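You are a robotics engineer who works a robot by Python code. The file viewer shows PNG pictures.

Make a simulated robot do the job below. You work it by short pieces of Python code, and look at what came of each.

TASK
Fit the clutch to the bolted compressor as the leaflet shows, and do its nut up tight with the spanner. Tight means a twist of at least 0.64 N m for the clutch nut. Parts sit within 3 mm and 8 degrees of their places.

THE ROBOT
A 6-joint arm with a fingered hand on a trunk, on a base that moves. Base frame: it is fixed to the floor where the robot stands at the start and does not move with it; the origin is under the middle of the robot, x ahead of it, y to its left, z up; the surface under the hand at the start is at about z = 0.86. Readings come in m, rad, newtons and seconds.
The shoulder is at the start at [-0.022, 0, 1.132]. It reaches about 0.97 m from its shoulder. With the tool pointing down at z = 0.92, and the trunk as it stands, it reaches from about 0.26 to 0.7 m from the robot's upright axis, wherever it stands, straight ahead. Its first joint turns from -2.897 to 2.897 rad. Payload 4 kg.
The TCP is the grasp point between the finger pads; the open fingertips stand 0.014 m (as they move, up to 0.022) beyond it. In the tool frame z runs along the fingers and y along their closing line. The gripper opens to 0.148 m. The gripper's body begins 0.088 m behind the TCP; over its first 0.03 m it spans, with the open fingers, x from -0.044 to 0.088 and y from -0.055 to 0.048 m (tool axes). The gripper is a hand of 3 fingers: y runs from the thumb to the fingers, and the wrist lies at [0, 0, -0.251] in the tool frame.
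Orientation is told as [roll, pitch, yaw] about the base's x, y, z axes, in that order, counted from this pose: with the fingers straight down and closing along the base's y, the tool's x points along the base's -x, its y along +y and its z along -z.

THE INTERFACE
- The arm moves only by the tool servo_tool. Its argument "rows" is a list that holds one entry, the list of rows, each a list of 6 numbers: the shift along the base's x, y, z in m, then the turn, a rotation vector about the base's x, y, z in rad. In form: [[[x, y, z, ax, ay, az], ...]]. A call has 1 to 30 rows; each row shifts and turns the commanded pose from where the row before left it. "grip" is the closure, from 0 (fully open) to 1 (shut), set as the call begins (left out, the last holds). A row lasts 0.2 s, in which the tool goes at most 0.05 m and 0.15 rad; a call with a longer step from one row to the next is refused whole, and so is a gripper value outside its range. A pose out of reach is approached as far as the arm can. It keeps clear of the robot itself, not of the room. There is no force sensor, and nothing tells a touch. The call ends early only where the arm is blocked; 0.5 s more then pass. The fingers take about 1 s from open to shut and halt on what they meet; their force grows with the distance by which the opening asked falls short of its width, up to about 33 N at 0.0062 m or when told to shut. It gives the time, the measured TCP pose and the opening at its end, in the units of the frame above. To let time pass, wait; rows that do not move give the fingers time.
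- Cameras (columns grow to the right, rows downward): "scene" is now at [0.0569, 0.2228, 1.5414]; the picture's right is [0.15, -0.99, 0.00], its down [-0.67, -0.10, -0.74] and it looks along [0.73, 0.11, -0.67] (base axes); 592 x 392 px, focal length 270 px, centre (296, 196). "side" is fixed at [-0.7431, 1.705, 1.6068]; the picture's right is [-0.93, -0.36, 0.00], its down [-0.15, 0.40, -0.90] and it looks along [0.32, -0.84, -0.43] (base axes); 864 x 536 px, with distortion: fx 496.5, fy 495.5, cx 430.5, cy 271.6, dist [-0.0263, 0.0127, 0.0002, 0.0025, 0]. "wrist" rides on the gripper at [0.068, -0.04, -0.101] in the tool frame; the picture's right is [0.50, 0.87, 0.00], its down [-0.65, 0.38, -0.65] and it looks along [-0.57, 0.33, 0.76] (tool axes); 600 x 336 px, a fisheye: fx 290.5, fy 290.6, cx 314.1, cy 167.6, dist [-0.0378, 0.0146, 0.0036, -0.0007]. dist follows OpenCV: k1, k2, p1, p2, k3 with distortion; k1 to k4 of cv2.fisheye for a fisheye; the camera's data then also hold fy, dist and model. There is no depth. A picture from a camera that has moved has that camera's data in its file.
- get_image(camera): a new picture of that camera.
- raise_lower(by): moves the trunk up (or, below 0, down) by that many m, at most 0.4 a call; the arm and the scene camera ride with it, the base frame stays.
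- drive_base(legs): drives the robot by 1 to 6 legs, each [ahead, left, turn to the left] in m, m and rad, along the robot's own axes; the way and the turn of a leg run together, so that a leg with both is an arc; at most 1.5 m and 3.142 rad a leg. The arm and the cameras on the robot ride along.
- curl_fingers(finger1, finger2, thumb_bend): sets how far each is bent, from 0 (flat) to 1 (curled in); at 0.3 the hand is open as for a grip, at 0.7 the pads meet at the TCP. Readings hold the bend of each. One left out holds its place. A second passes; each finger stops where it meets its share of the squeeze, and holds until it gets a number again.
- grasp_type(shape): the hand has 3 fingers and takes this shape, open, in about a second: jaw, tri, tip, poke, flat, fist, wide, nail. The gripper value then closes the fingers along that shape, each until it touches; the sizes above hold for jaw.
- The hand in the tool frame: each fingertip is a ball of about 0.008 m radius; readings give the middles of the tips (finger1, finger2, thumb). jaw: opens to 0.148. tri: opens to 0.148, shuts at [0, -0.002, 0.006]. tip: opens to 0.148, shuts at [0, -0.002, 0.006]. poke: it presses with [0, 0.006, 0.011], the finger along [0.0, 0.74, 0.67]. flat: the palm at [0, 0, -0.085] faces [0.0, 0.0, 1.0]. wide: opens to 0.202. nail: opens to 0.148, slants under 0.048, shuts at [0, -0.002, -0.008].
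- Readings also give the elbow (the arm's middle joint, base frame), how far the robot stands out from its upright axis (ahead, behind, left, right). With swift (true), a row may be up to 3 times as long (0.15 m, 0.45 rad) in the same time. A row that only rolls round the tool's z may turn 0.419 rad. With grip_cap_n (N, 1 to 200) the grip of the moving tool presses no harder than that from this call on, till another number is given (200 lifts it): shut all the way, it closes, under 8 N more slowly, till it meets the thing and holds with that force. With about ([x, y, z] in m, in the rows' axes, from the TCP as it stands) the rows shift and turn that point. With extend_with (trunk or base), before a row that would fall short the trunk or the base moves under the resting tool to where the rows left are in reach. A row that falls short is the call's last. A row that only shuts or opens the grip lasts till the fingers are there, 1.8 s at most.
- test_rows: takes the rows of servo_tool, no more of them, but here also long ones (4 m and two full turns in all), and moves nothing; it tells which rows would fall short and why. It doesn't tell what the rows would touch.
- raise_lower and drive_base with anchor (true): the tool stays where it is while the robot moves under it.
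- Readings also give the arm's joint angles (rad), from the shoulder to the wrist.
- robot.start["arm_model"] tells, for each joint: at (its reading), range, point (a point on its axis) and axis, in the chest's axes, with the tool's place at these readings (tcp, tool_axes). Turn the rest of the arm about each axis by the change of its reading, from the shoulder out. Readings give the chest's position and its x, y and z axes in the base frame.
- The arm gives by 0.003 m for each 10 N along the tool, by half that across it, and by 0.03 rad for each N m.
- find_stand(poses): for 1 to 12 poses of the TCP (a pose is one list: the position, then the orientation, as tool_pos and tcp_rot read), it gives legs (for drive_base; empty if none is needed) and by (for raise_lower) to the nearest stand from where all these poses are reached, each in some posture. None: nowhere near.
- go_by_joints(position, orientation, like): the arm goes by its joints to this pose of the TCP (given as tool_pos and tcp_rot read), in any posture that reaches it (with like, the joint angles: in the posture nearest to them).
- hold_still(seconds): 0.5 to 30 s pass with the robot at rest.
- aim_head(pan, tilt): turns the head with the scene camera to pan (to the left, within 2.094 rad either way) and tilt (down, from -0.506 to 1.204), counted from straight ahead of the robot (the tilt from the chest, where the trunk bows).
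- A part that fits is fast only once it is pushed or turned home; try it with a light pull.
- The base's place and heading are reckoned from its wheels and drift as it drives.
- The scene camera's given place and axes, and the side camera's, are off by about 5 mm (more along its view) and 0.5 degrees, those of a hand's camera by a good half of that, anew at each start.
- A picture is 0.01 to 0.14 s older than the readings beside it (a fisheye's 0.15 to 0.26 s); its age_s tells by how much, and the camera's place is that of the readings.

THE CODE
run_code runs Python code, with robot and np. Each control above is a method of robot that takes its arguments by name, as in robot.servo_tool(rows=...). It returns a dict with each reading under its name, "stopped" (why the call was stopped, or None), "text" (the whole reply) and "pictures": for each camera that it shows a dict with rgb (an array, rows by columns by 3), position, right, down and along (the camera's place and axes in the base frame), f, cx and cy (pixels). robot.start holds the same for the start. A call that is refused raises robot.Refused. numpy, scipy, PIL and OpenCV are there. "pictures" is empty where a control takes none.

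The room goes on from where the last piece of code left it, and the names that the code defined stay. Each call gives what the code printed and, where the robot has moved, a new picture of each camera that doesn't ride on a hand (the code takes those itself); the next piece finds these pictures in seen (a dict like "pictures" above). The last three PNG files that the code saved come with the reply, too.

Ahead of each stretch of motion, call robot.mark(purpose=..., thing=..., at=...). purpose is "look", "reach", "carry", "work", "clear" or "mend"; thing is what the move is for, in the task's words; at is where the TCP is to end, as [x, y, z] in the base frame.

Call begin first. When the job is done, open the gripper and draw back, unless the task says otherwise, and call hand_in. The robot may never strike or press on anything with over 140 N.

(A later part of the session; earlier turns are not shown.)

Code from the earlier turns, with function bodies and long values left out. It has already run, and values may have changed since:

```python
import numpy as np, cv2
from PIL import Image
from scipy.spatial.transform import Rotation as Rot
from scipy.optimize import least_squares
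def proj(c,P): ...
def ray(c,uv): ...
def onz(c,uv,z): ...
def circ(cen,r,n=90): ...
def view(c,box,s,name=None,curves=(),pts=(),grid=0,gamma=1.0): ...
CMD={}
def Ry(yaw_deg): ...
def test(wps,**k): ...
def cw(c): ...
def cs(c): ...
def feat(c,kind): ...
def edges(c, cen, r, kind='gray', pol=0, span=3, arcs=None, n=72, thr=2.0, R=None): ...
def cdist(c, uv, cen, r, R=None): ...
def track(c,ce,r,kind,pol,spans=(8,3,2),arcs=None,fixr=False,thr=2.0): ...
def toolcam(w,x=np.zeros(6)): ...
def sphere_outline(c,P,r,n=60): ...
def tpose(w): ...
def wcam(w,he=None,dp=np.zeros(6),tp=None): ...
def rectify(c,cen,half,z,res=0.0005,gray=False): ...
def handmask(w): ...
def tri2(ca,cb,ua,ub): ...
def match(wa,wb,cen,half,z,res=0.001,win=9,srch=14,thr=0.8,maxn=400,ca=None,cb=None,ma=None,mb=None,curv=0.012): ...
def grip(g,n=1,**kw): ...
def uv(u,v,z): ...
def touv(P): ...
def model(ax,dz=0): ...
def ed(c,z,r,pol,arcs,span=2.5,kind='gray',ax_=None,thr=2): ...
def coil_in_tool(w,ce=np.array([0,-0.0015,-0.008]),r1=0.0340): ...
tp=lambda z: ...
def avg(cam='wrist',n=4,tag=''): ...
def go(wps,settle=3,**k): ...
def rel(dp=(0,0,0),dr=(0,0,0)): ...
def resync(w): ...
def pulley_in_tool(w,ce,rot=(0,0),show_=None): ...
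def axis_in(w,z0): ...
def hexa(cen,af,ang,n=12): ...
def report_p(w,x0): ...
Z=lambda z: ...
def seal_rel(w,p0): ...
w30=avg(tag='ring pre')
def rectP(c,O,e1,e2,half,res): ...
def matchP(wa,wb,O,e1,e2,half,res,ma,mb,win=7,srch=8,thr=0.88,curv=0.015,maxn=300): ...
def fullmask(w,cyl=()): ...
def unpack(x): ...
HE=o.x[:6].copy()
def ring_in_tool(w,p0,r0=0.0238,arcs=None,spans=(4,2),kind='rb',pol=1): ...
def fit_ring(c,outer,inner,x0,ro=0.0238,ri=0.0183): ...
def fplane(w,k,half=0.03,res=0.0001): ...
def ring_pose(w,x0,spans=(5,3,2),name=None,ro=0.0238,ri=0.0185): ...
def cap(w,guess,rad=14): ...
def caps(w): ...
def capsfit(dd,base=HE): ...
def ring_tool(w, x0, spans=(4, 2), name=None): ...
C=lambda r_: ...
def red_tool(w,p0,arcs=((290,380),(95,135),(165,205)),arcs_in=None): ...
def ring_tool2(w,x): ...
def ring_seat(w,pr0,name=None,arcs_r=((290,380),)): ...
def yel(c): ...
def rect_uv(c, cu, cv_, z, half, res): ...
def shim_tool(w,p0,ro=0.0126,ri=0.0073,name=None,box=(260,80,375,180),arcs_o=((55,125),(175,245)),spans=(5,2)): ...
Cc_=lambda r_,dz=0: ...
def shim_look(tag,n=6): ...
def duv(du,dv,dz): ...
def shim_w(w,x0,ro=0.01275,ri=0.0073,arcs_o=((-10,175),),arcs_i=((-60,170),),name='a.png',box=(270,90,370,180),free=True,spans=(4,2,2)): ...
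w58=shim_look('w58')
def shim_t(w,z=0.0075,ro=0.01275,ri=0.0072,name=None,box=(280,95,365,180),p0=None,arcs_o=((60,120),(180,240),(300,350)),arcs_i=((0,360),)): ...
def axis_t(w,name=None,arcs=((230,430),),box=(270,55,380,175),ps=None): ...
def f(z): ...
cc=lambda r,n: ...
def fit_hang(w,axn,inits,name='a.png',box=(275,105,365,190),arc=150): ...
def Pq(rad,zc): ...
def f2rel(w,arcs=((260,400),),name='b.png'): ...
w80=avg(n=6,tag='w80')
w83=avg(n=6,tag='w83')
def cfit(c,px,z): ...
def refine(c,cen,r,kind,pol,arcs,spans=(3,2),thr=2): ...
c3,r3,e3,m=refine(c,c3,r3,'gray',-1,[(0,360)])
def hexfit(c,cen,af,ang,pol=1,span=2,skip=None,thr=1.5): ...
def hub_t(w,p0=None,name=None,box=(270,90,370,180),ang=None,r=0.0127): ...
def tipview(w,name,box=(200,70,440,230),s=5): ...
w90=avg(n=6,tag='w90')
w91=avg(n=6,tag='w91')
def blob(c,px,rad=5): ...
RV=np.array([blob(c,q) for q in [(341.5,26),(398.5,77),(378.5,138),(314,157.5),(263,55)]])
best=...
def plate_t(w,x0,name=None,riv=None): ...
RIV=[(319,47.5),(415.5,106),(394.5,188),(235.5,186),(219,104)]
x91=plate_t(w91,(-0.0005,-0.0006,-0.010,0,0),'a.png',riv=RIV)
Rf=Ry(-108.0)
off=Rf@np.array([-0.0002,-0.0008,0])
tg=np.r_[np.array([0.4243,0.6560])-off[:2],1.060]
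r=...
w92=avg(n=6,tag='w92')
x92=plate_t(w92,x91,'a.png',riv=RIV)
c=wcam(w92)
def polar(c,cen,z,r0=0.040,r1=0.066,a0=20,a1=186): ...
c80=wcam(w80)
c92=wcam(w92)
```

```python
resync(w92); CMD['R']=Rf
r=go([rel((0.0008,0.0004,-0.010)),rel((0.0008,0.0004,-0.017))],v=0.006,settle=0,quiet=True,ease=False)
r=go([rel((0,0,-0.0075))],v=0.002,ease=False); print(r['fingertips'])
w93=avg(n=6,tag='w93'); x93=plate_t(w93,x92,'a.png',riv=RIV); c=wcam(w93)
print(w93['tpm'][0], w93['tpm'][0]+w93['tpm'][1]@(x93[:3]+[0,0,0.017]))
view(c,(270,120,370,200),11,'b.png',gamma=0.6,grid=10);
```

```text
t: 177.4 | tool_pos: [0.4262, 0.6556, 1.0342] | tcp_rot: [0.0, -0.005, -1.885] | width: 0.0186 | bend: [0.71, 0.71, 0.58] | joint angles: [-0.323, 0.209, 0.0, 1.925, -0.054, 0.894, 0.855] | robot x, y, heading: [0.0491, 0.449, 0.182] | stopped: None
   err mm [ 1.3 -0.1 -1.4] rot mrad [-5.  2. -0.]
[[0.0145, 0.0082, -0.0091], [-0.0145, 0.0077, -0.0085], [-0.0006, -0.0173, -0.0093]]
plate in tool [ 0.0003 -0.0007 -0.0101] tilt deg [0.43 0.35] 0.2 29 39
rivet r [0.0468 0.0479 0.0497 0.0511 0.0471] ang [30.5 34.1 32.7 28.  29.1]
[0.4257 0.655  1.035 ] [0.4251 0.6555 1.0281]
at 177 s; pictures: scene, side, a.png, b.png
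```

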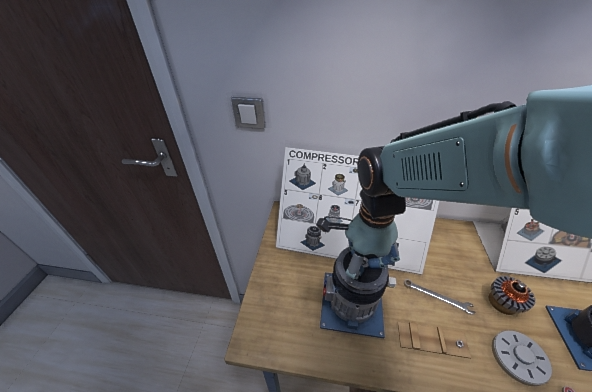

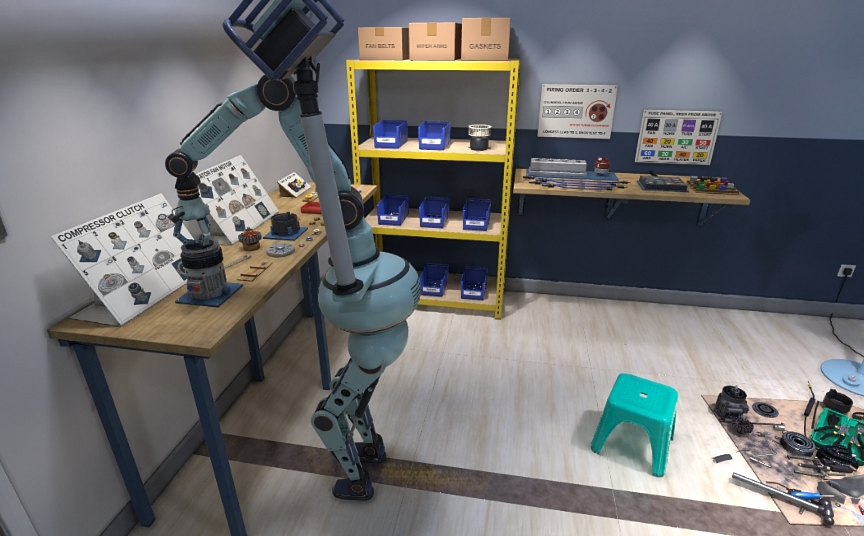

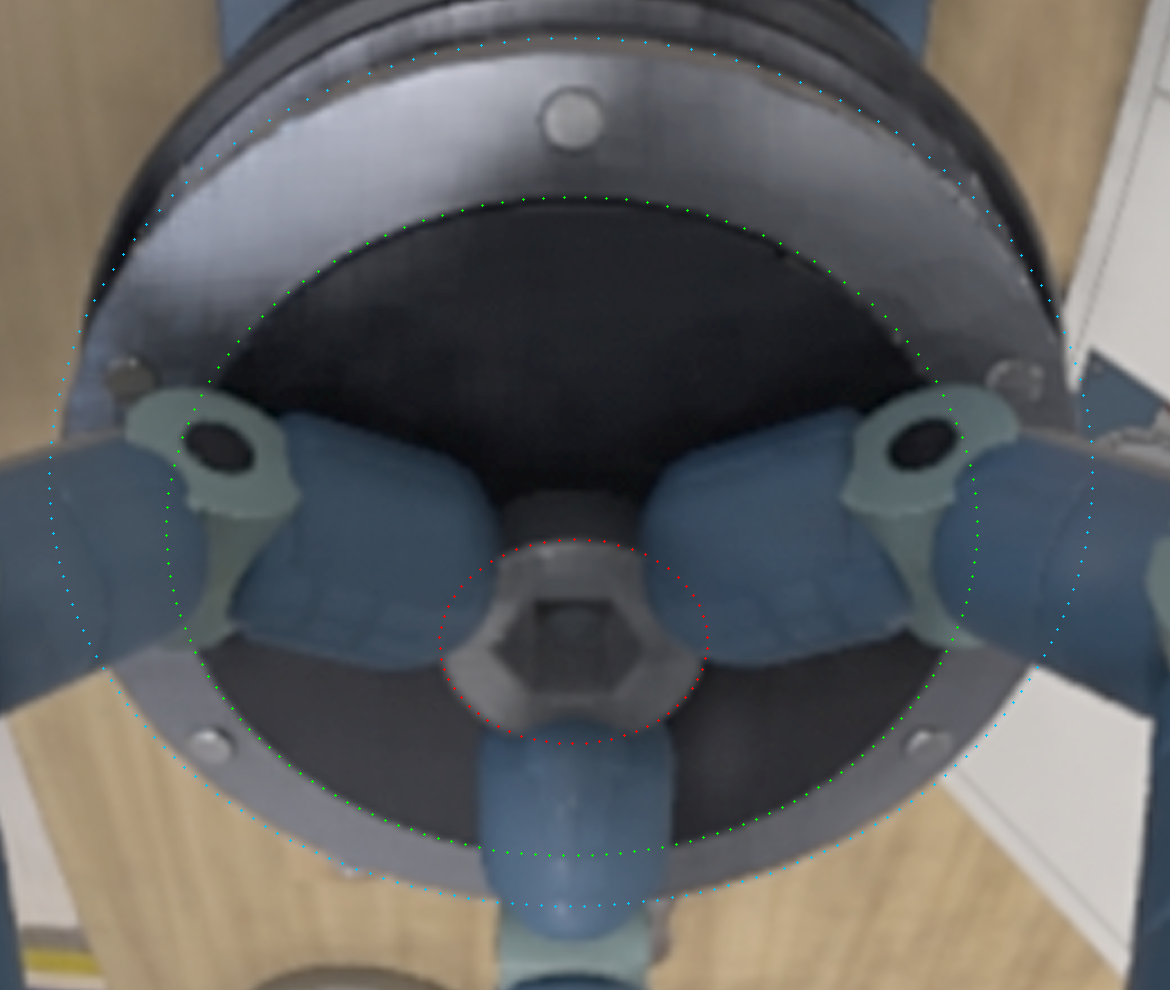

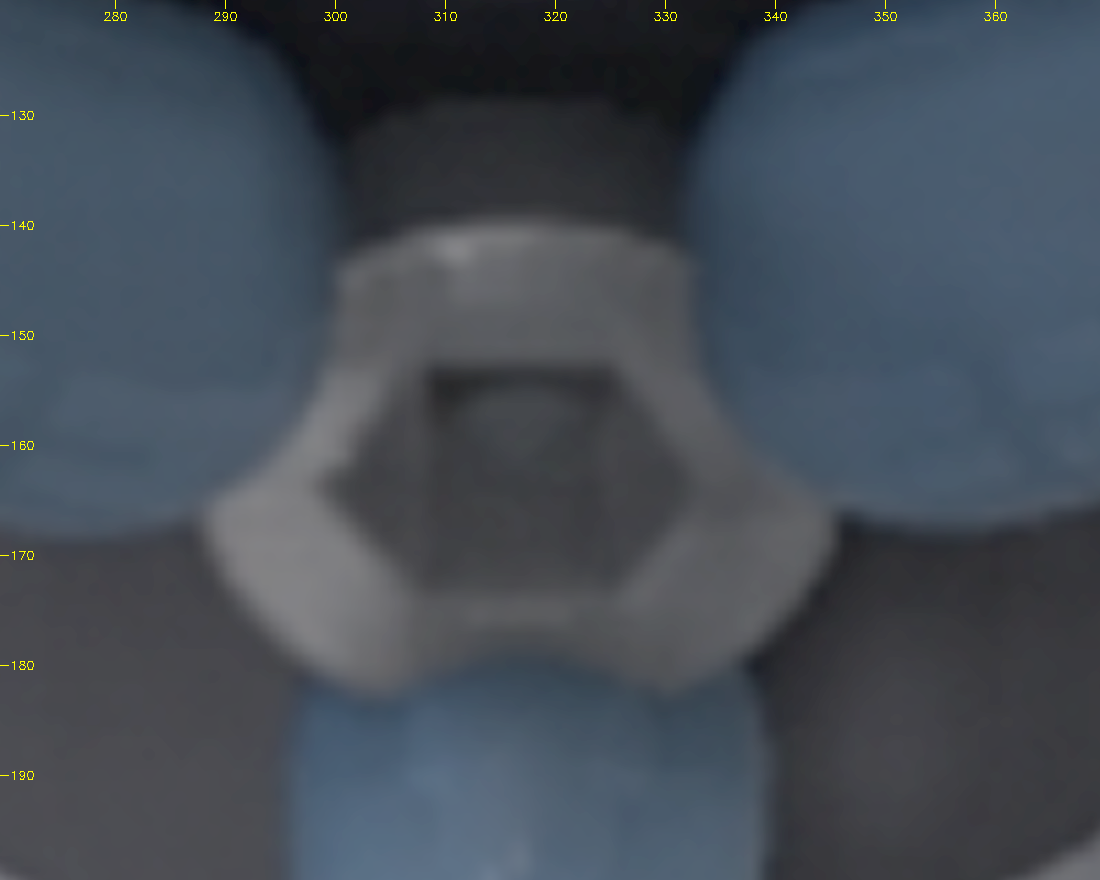

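```python
robot.mark(purpose='work',thing='armature plate',at=[0.425,0.656,1.023])
r=go([rel((0,0,-0.0175))],v=0.003); print(r['fingertips'])
w94=avg(n=6,tag='w94'); x94=plate_t(w94,x93,'a.png',riv=RIV); c=wcam(w94)
print(w94['tpm'][0], 'hub top',w94['tpm'][0]+w94['tpm'][1]@(x94[:3]))
view(c,(270,120,370,200),11,'b.png',gamma=0.6,grid=10,curves=[circ(np.r_[0.4247,0.6558,1.0435],0.004,40)]);
```

```text
t: 179.5 | tool_pos: [0.4251, 0.6561, 1.0217] | tcp_rot: [0.001, -0.002, -1.884] | width: 0.0193 | bend: [0.71, 0.71, 0.58] | joint angles: [-0.321, 0.23, 0.0, 1.937, -0.056, 0.855, 0.855] | robot x, y, heading: [0.0491, 0.449, 0.182] | stopped: None
   err mm [0.2 0.4 3.6] rot mrad [-2. -0.  1.]
[[0.0145, 0.0082, -0.0091], [-0.0145, 0.0077, -0.0085], [-0.0006, -0.0173, -0.0093]]
plate in tool [ 0.0002 -0.0008 -0.0106] tilt deg [0.49 0.14] 0.2 29 40
rivet r [0.0472 0.0474 0.0498 0.0501 0.0472] ang [30.1 33.  32.7 28.7 30.5]
[0.4255 0.6556 1.0215] hub top [0.4248 0.656  1.0321]
at 180 s; pictures: scene, side, a.png, b.png
```

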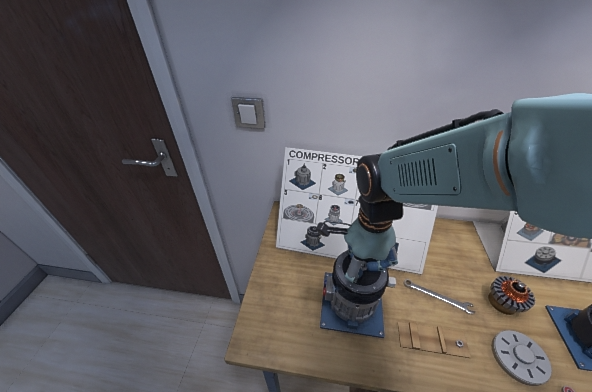

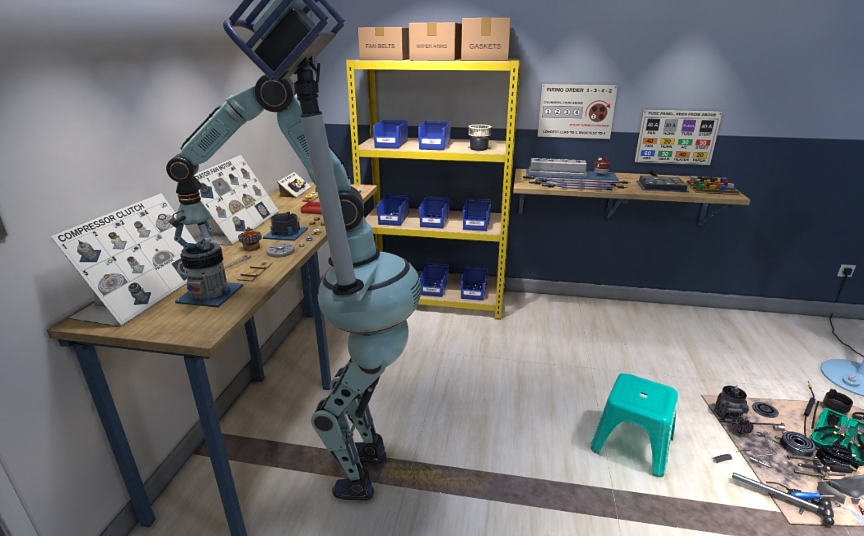

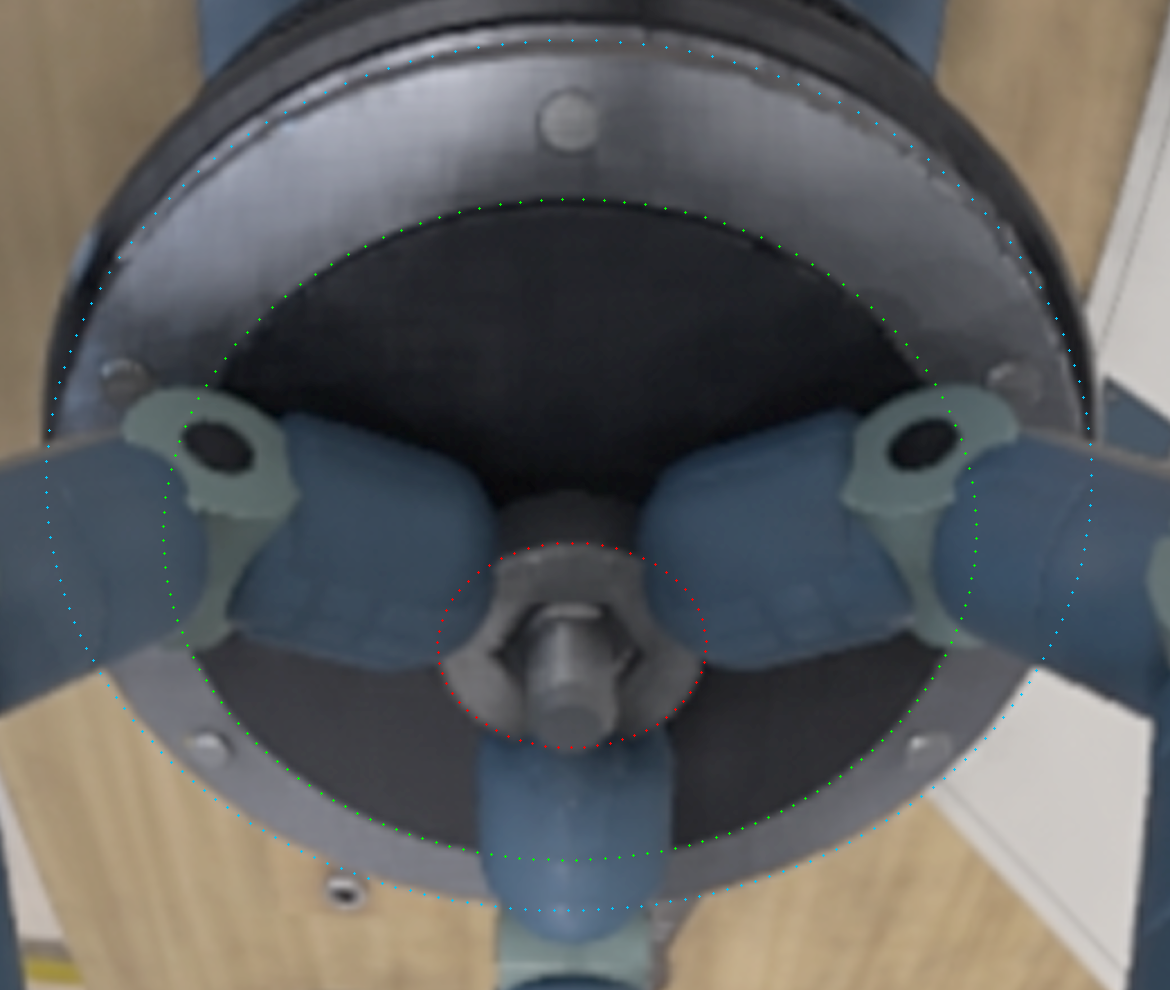

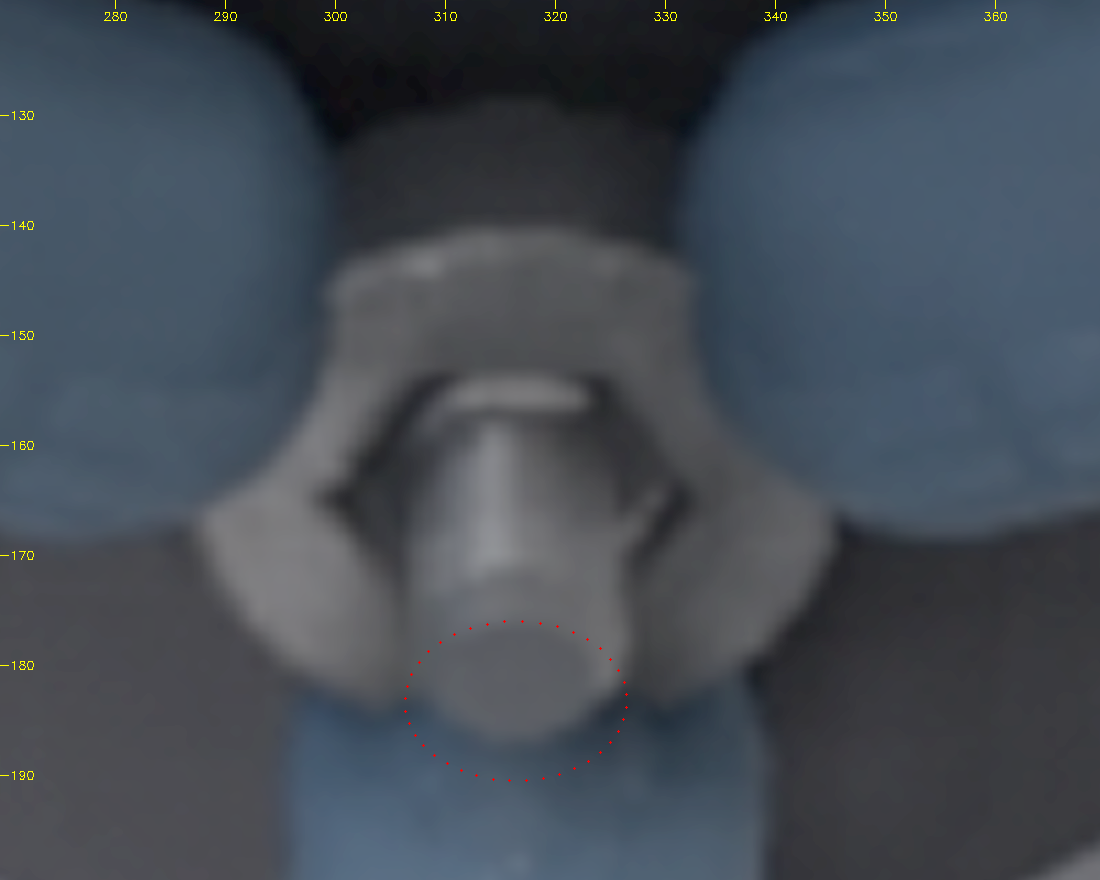

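```python
S=cs(avg('scene',n=6,tag='s95'))
Image.fromarray(rect_uv(S,0.54,0.32,0.865,0.17,0.0004)).save('a.png')
c=wcam(w58); Image.fromarray(rect_uv(c,0.474,0.326,0.871,0.018,0.00005)).save('b.png')
c=wcam(w30); Image.fromarray(rect_uv(c,0.54,0.34,0.865,0.17,0.0004)).save('c.png')
```

```text
at 180 s; pictures: a.png, b.png, c.png
```

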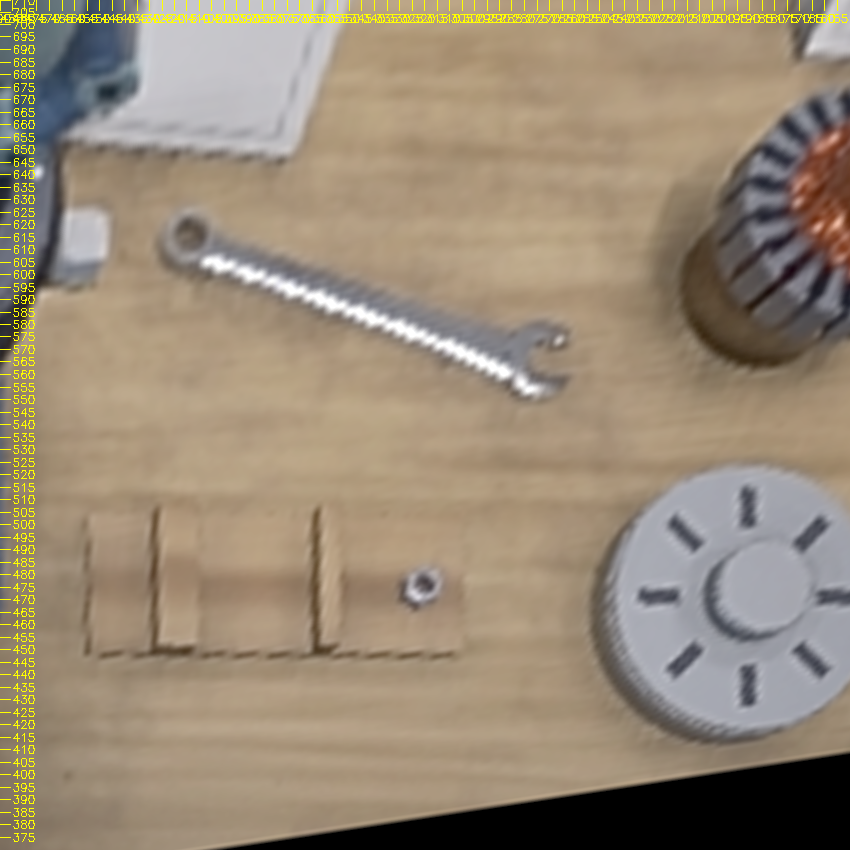

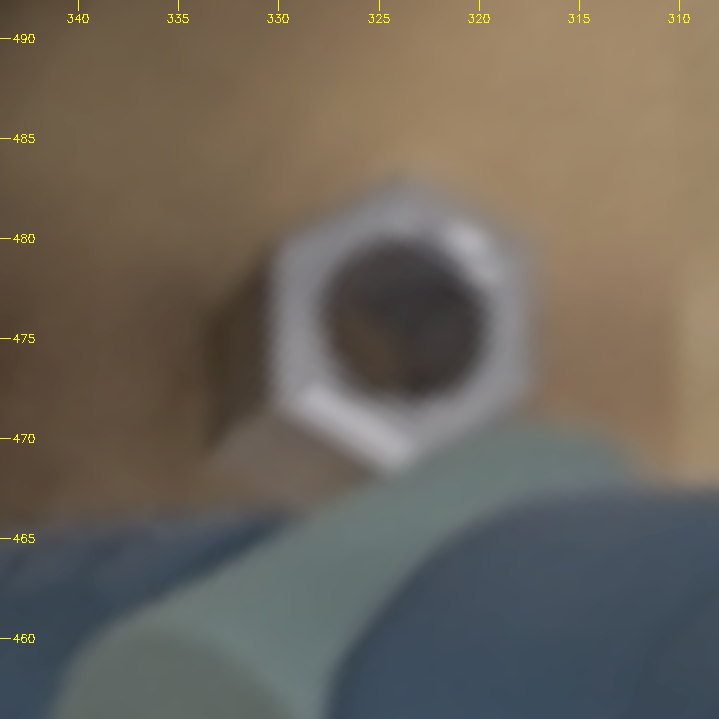

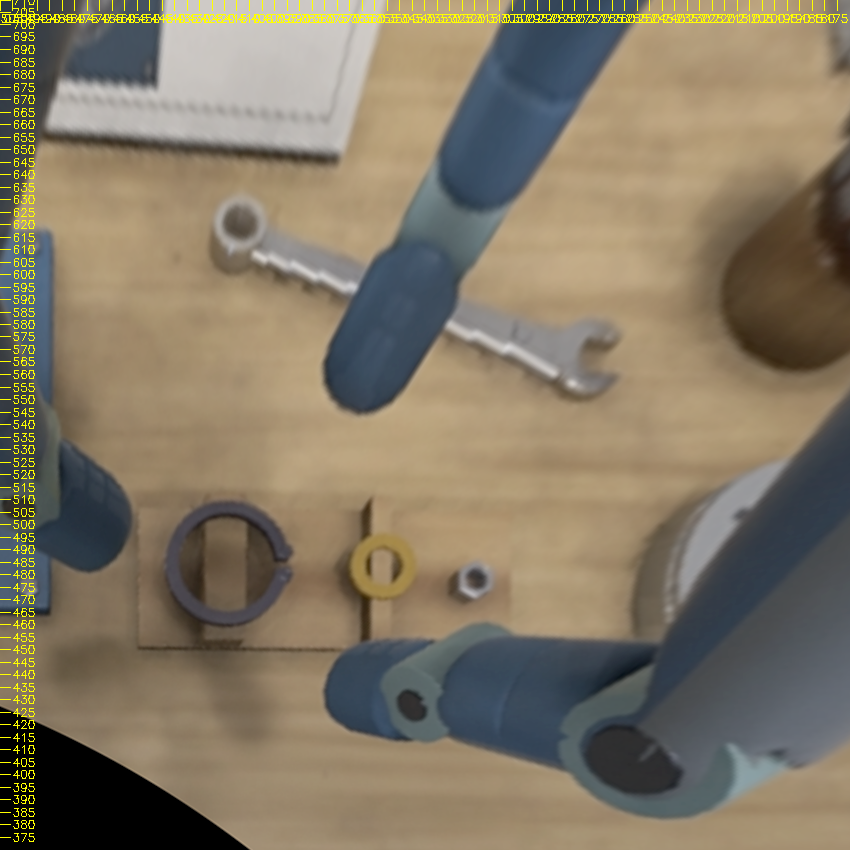

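```python
print([ (j['range']) for j in robot.start['arm_model']['joints']] if 'joints' in robot.start['arm_model'] else robot.start['arm_model'])
robot.mark(purpose='clear',thing='armature plate',at=[0.425,0.656,1.062])
r=go([rel((0,0,0.003))],v=0.003,settle=2,grip=0.79,quiet=True)
print(r['fingertips'])
PN=uv(0.4757,0.3242,0.895); print(PN)
r=go([(np.array([0.425,0.656,1.05]),None)],v=0.02,settle=0,ease=False,quiet=True)
robot.mark(purpose='reach',thing='clutch nut',at=[float(PN[0]),float(PN[1]),0.864])
wps=[(np.array([0.423,0.62,1.068]),Ry(-92)),(np.array([0.415,0.51,1.055]),Ry(-50)),(np.array([0.408,0.42,0.96]),Ry(-5)),(PN,Ry(6))]
r=go(wps,v=0.04,w=0.15,grip=0.835); print(r['fingertips'])
w95=avg(n=6,tag='w95'); c=wcam(w95); print(touv(w95['tpm'][0]))
view(c,(250,70,390,190),8,'a.png',gamma=0.7,grid=10);
Image.fromarray(rect_uv(c,0.476,0.324,0.870,0.018,0.00005)).save('b.png')
```

```text
{'at': [0.20071, 0.00559, 0.0, 1.72002, 0.02583, 1.29242, -1.77727], 'range': [[-2.86234, 2.86234], [-1.46608, 2.05949], [0.0, 0.0], [0.03491, 2.56563], [-2.86234, 2.86234], [-2.00713, 2.00713], [-3.00197, 3.00197]], 'point': [[0.03, 0.0, -0.1675], [0.03, 0.0, 0.0], [0.0306, -0.0001, 0.1123], [0.0693, -0.008, 0.3742], [0.1821, -0.0309, 0.3947], [0.4096, -0.0772, 0.3585], [0.4185, -0.0772, 0.2891]], 'axis': [[0.0, 0.0, -1.0], [0.1993, 0.9799, 0.0], [0.0, 0.0, 0.0], [0.1993, 0.9799, 0.0], [0.9682, -0.1969, -0.1541], [0.2032, 0.9788, 0.0256], [0.1258, -0.0002, -0.9921]], 'slides': [False, False, False, False, False, False, False], 'tcp': [0.4412, -0.0773, 0.1098], 'tool_axes': [[-0.9921, -0.0002, -0.1258], [-0.0002, 1.0, -0.0002], [0.1258, -0.0002, -0.9921]]}
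[[0.0186, 0.0097, -0.0097], [-0.0183, 0.0115, -0.0091], [0.0007, -0.0231, -0.0101]]
[0.4063 0.4078 0.895 ]
t: 185.1 | tool_pos: [0.4063, 0.4052, 0.8951] | tcp_rot: [-0.002, -0.005, 0.103] | width: 0.024 | bend: [0.69, 0.69, 0.57] | joint angles: [0.29, 0.356, 0.0, 2.258, 0.089, 0.401, -1.857] | robot x, y, heading: [0.0491, 0.449, 0.182] | stopped: None
   err mm [-0.  -2.6  0.1] rot mrad [-1. -5. -2.]
[[0.017, 0.0099, -0.0081], [-0.0161, 0.0103, -0.0078], [0.0001, -0.0203, -0.0083]]
[0.4749 0.322  0.8948]
at 185 s; pictures: scene, side, a.png, b.png
```

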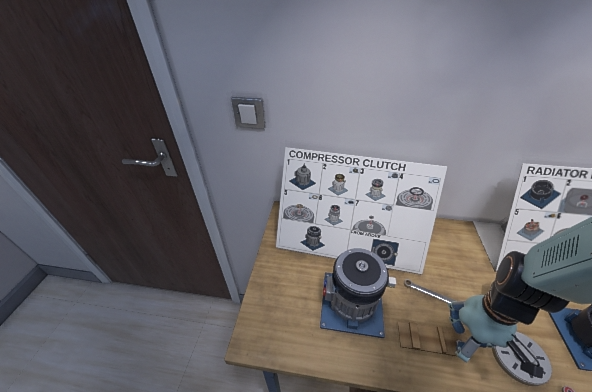

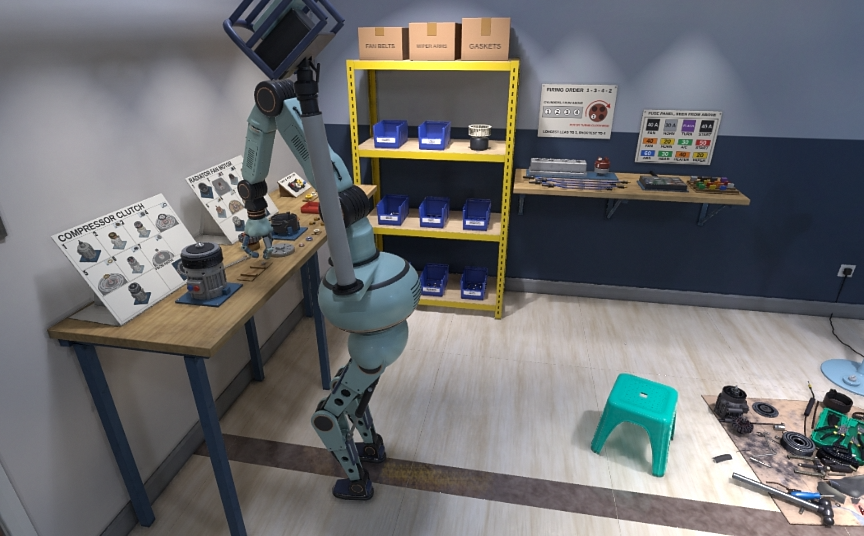

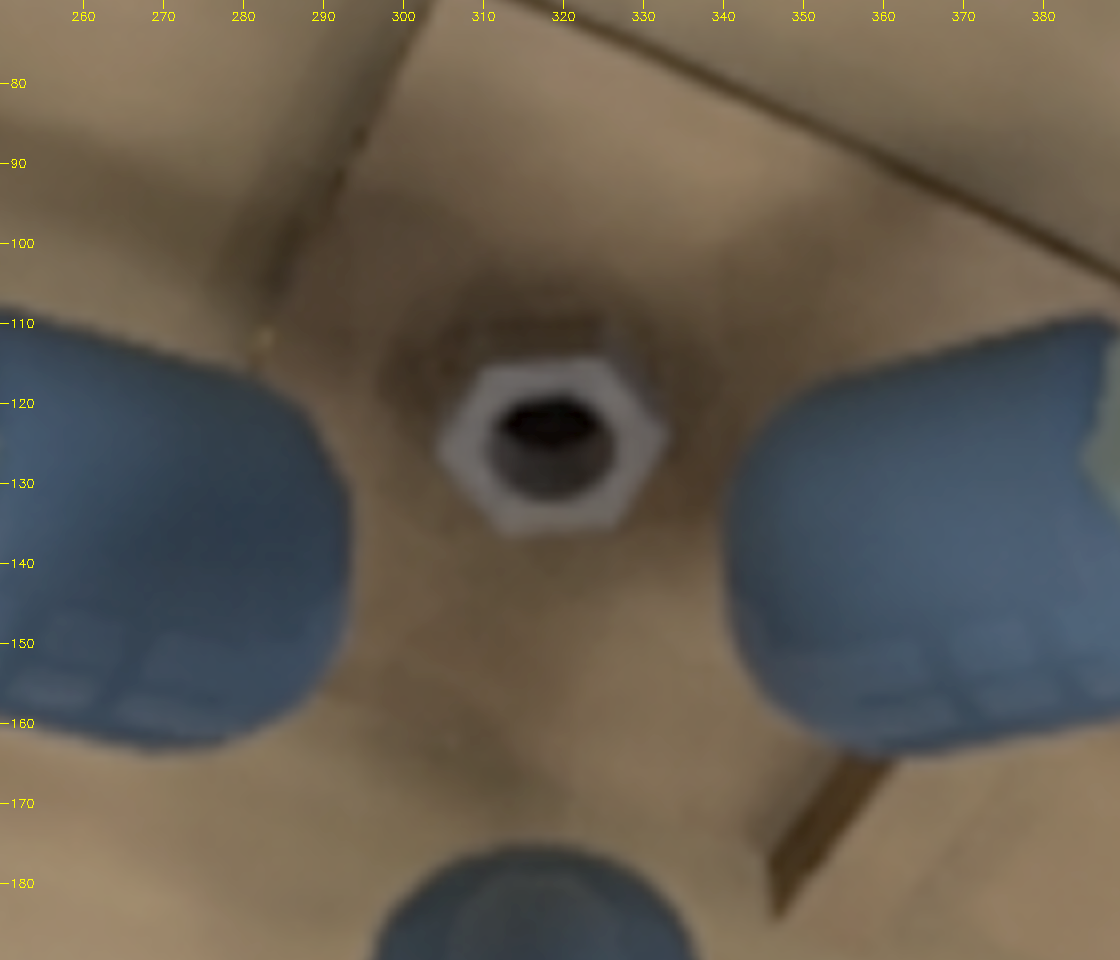

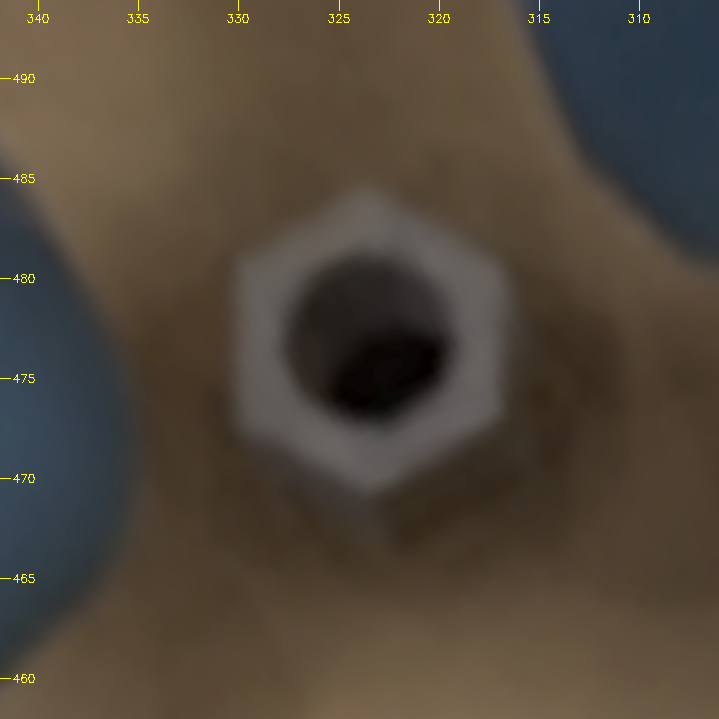

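```python
resync(w95); CMD['R']=Ry(6)
tg=uv(0.4768,0.3233,0.8630)
r=go([(tg+[0,0,0.012],None),(tg+[0,0,0.004],None),(tg,None)],v=0.008,settle=2); print(r['fingertips'])
w96=avg(n=4,tag='w96'); view(wcam(w96),(260,110,380,215),8,'a.png',gamma=0.6,grid=10);
r=grip(1.0,n=3,grip_cap_n=6)
w97=avg(n=6,tag='w97'); view(wcam(w97),(260,110,380,215),8,'b.png',gamma=0.6,grid=10);
```

```text
t: 186.6 | tool_pos: [0.4081, 0.4101, 0.8627] | tcp_rot: [-0.002, -0.005, 0.103] | width: 0.0242 | bend: [0.69, 0.69, 0.57] | joint angles: [0.278, 0.44, 0.0, 2.251, 0.103, 0.325, -1.861] | robot x, y, heading: [0.0491, 0.449, 0.182] | stopped: None
   err mm [ 0.5  3.  -0.3] rot mrad [-1. -5. -2.]
[[0.017, 0.0099, -0.0081], [-0.0161, 0.0103, -0.0078], [0.0001, -0.0203, -0.0083]]
t: 187.7 | tool_pos: [0.4081, 0.4101, 0.8626] | tcp_rot: [-0.002, -0.005, 0.103] | width: 0.0107 | bend: [0.73, 0.73, 0.61] | joint angles: [0.278, 0.44, 0.0, 2.251, 0.103, 0.325, -1.861] | robot x, y, heading: [0.0491, 0.449, 0.182] | stopped: None
   tips [[0.0106, 0.0055, -0.0087], [-0.011, 0.006, -0.0093], [0.0004, -0.0133, -0.0094]]
at 188 s; pictures: scene, side, a.png, b.png
```

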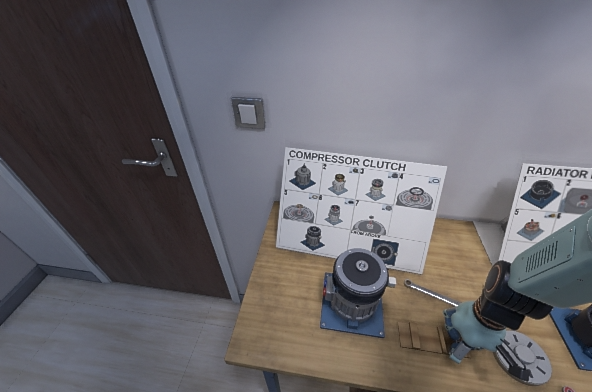

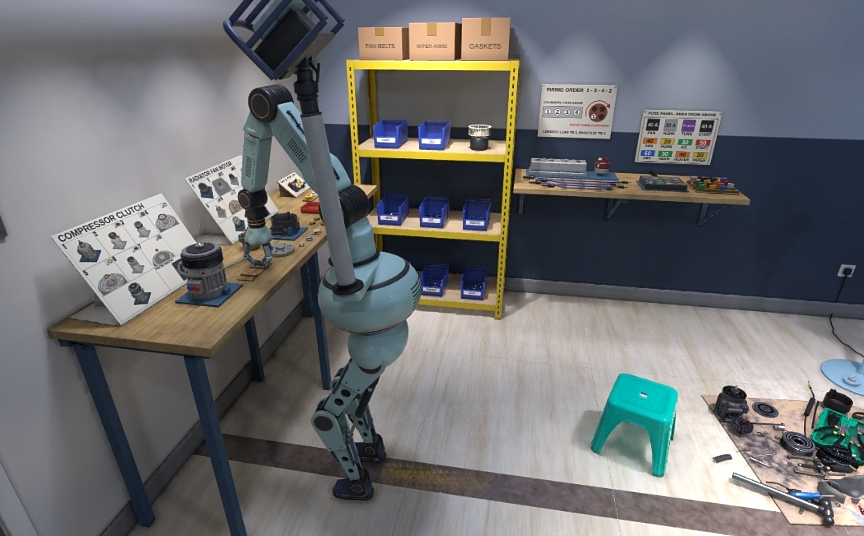

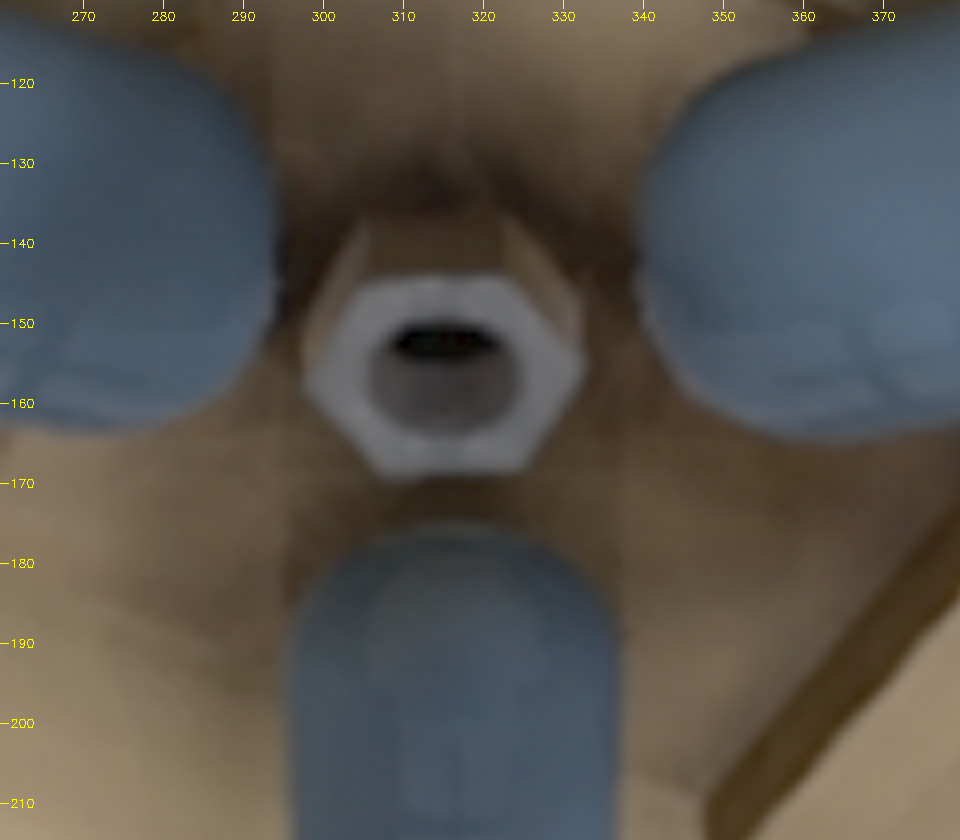

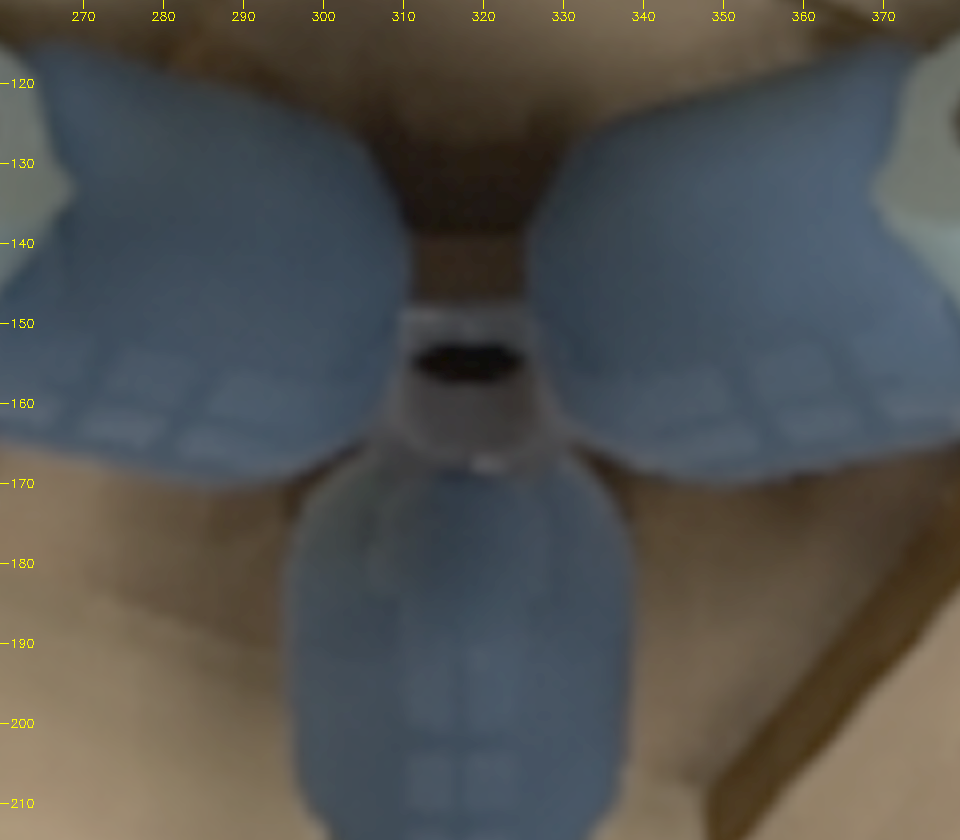

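```python
robot.mark(purpose='carry',thing='clutch nut',at=[0.4247,0.656,1.041])
r=go([rel((0,0,0.02))],v=0.008); print(r['fingertips'])
w98=avg(n=6,tag='w98')
def nut_t(w,name,z=-0.0075,cen=(0,0),ang=330):
    tc=toolcam(w,HE); p=np.r_[cen,z]
    view(tc,(285,125,350,185),16,name,gamma=0.55,grid=5,curves=[circ(p,0.0041,40),circ(p+[0,0,0.0065],0.0041,40),hexa(p,0.013,ang),hexa(p+[0,0,0.0065],0.013,ang)])
for nm,w in (('a.png',w96),('b.png',w97),('c.png',w98)): nut_t(w,nm)
tc=toolcam(w96,HE); print(hexfit(tc,np.r_[0,-0.0008,-0.0075],0.013,328,pol=-1))
```

```text
t: 189.2 | tool_pos: [0.4089, 0.4095, 0.8827] | tcp_rot: [-0.002, -0.005, 0.103] | width: 0.0108 | bend: [0.73, 0.73, 0.61] | joint angles: [0.276, 0.387, 0.0, 2.253, 0.089, 0.375, -1.845] | robot x, y, heading: [0.0491, 0.449, 0.182] | stopped: None
   err mm [ 1.3  2.4 -0.3] rot mrad [-1. -5. -2.]
[[0.0106, 0.0055, -0.0087], [-0.0102, 0.0059, -0.0093], [0.0012, -0.012, -0.0088]]
(array([  0.0013,  -0.0022,   0.0132, 326.5536]), np.float64(0.04935740589331276), 41)
at 189 s; pictures: scene, side, a.png, b.png, c.png
```

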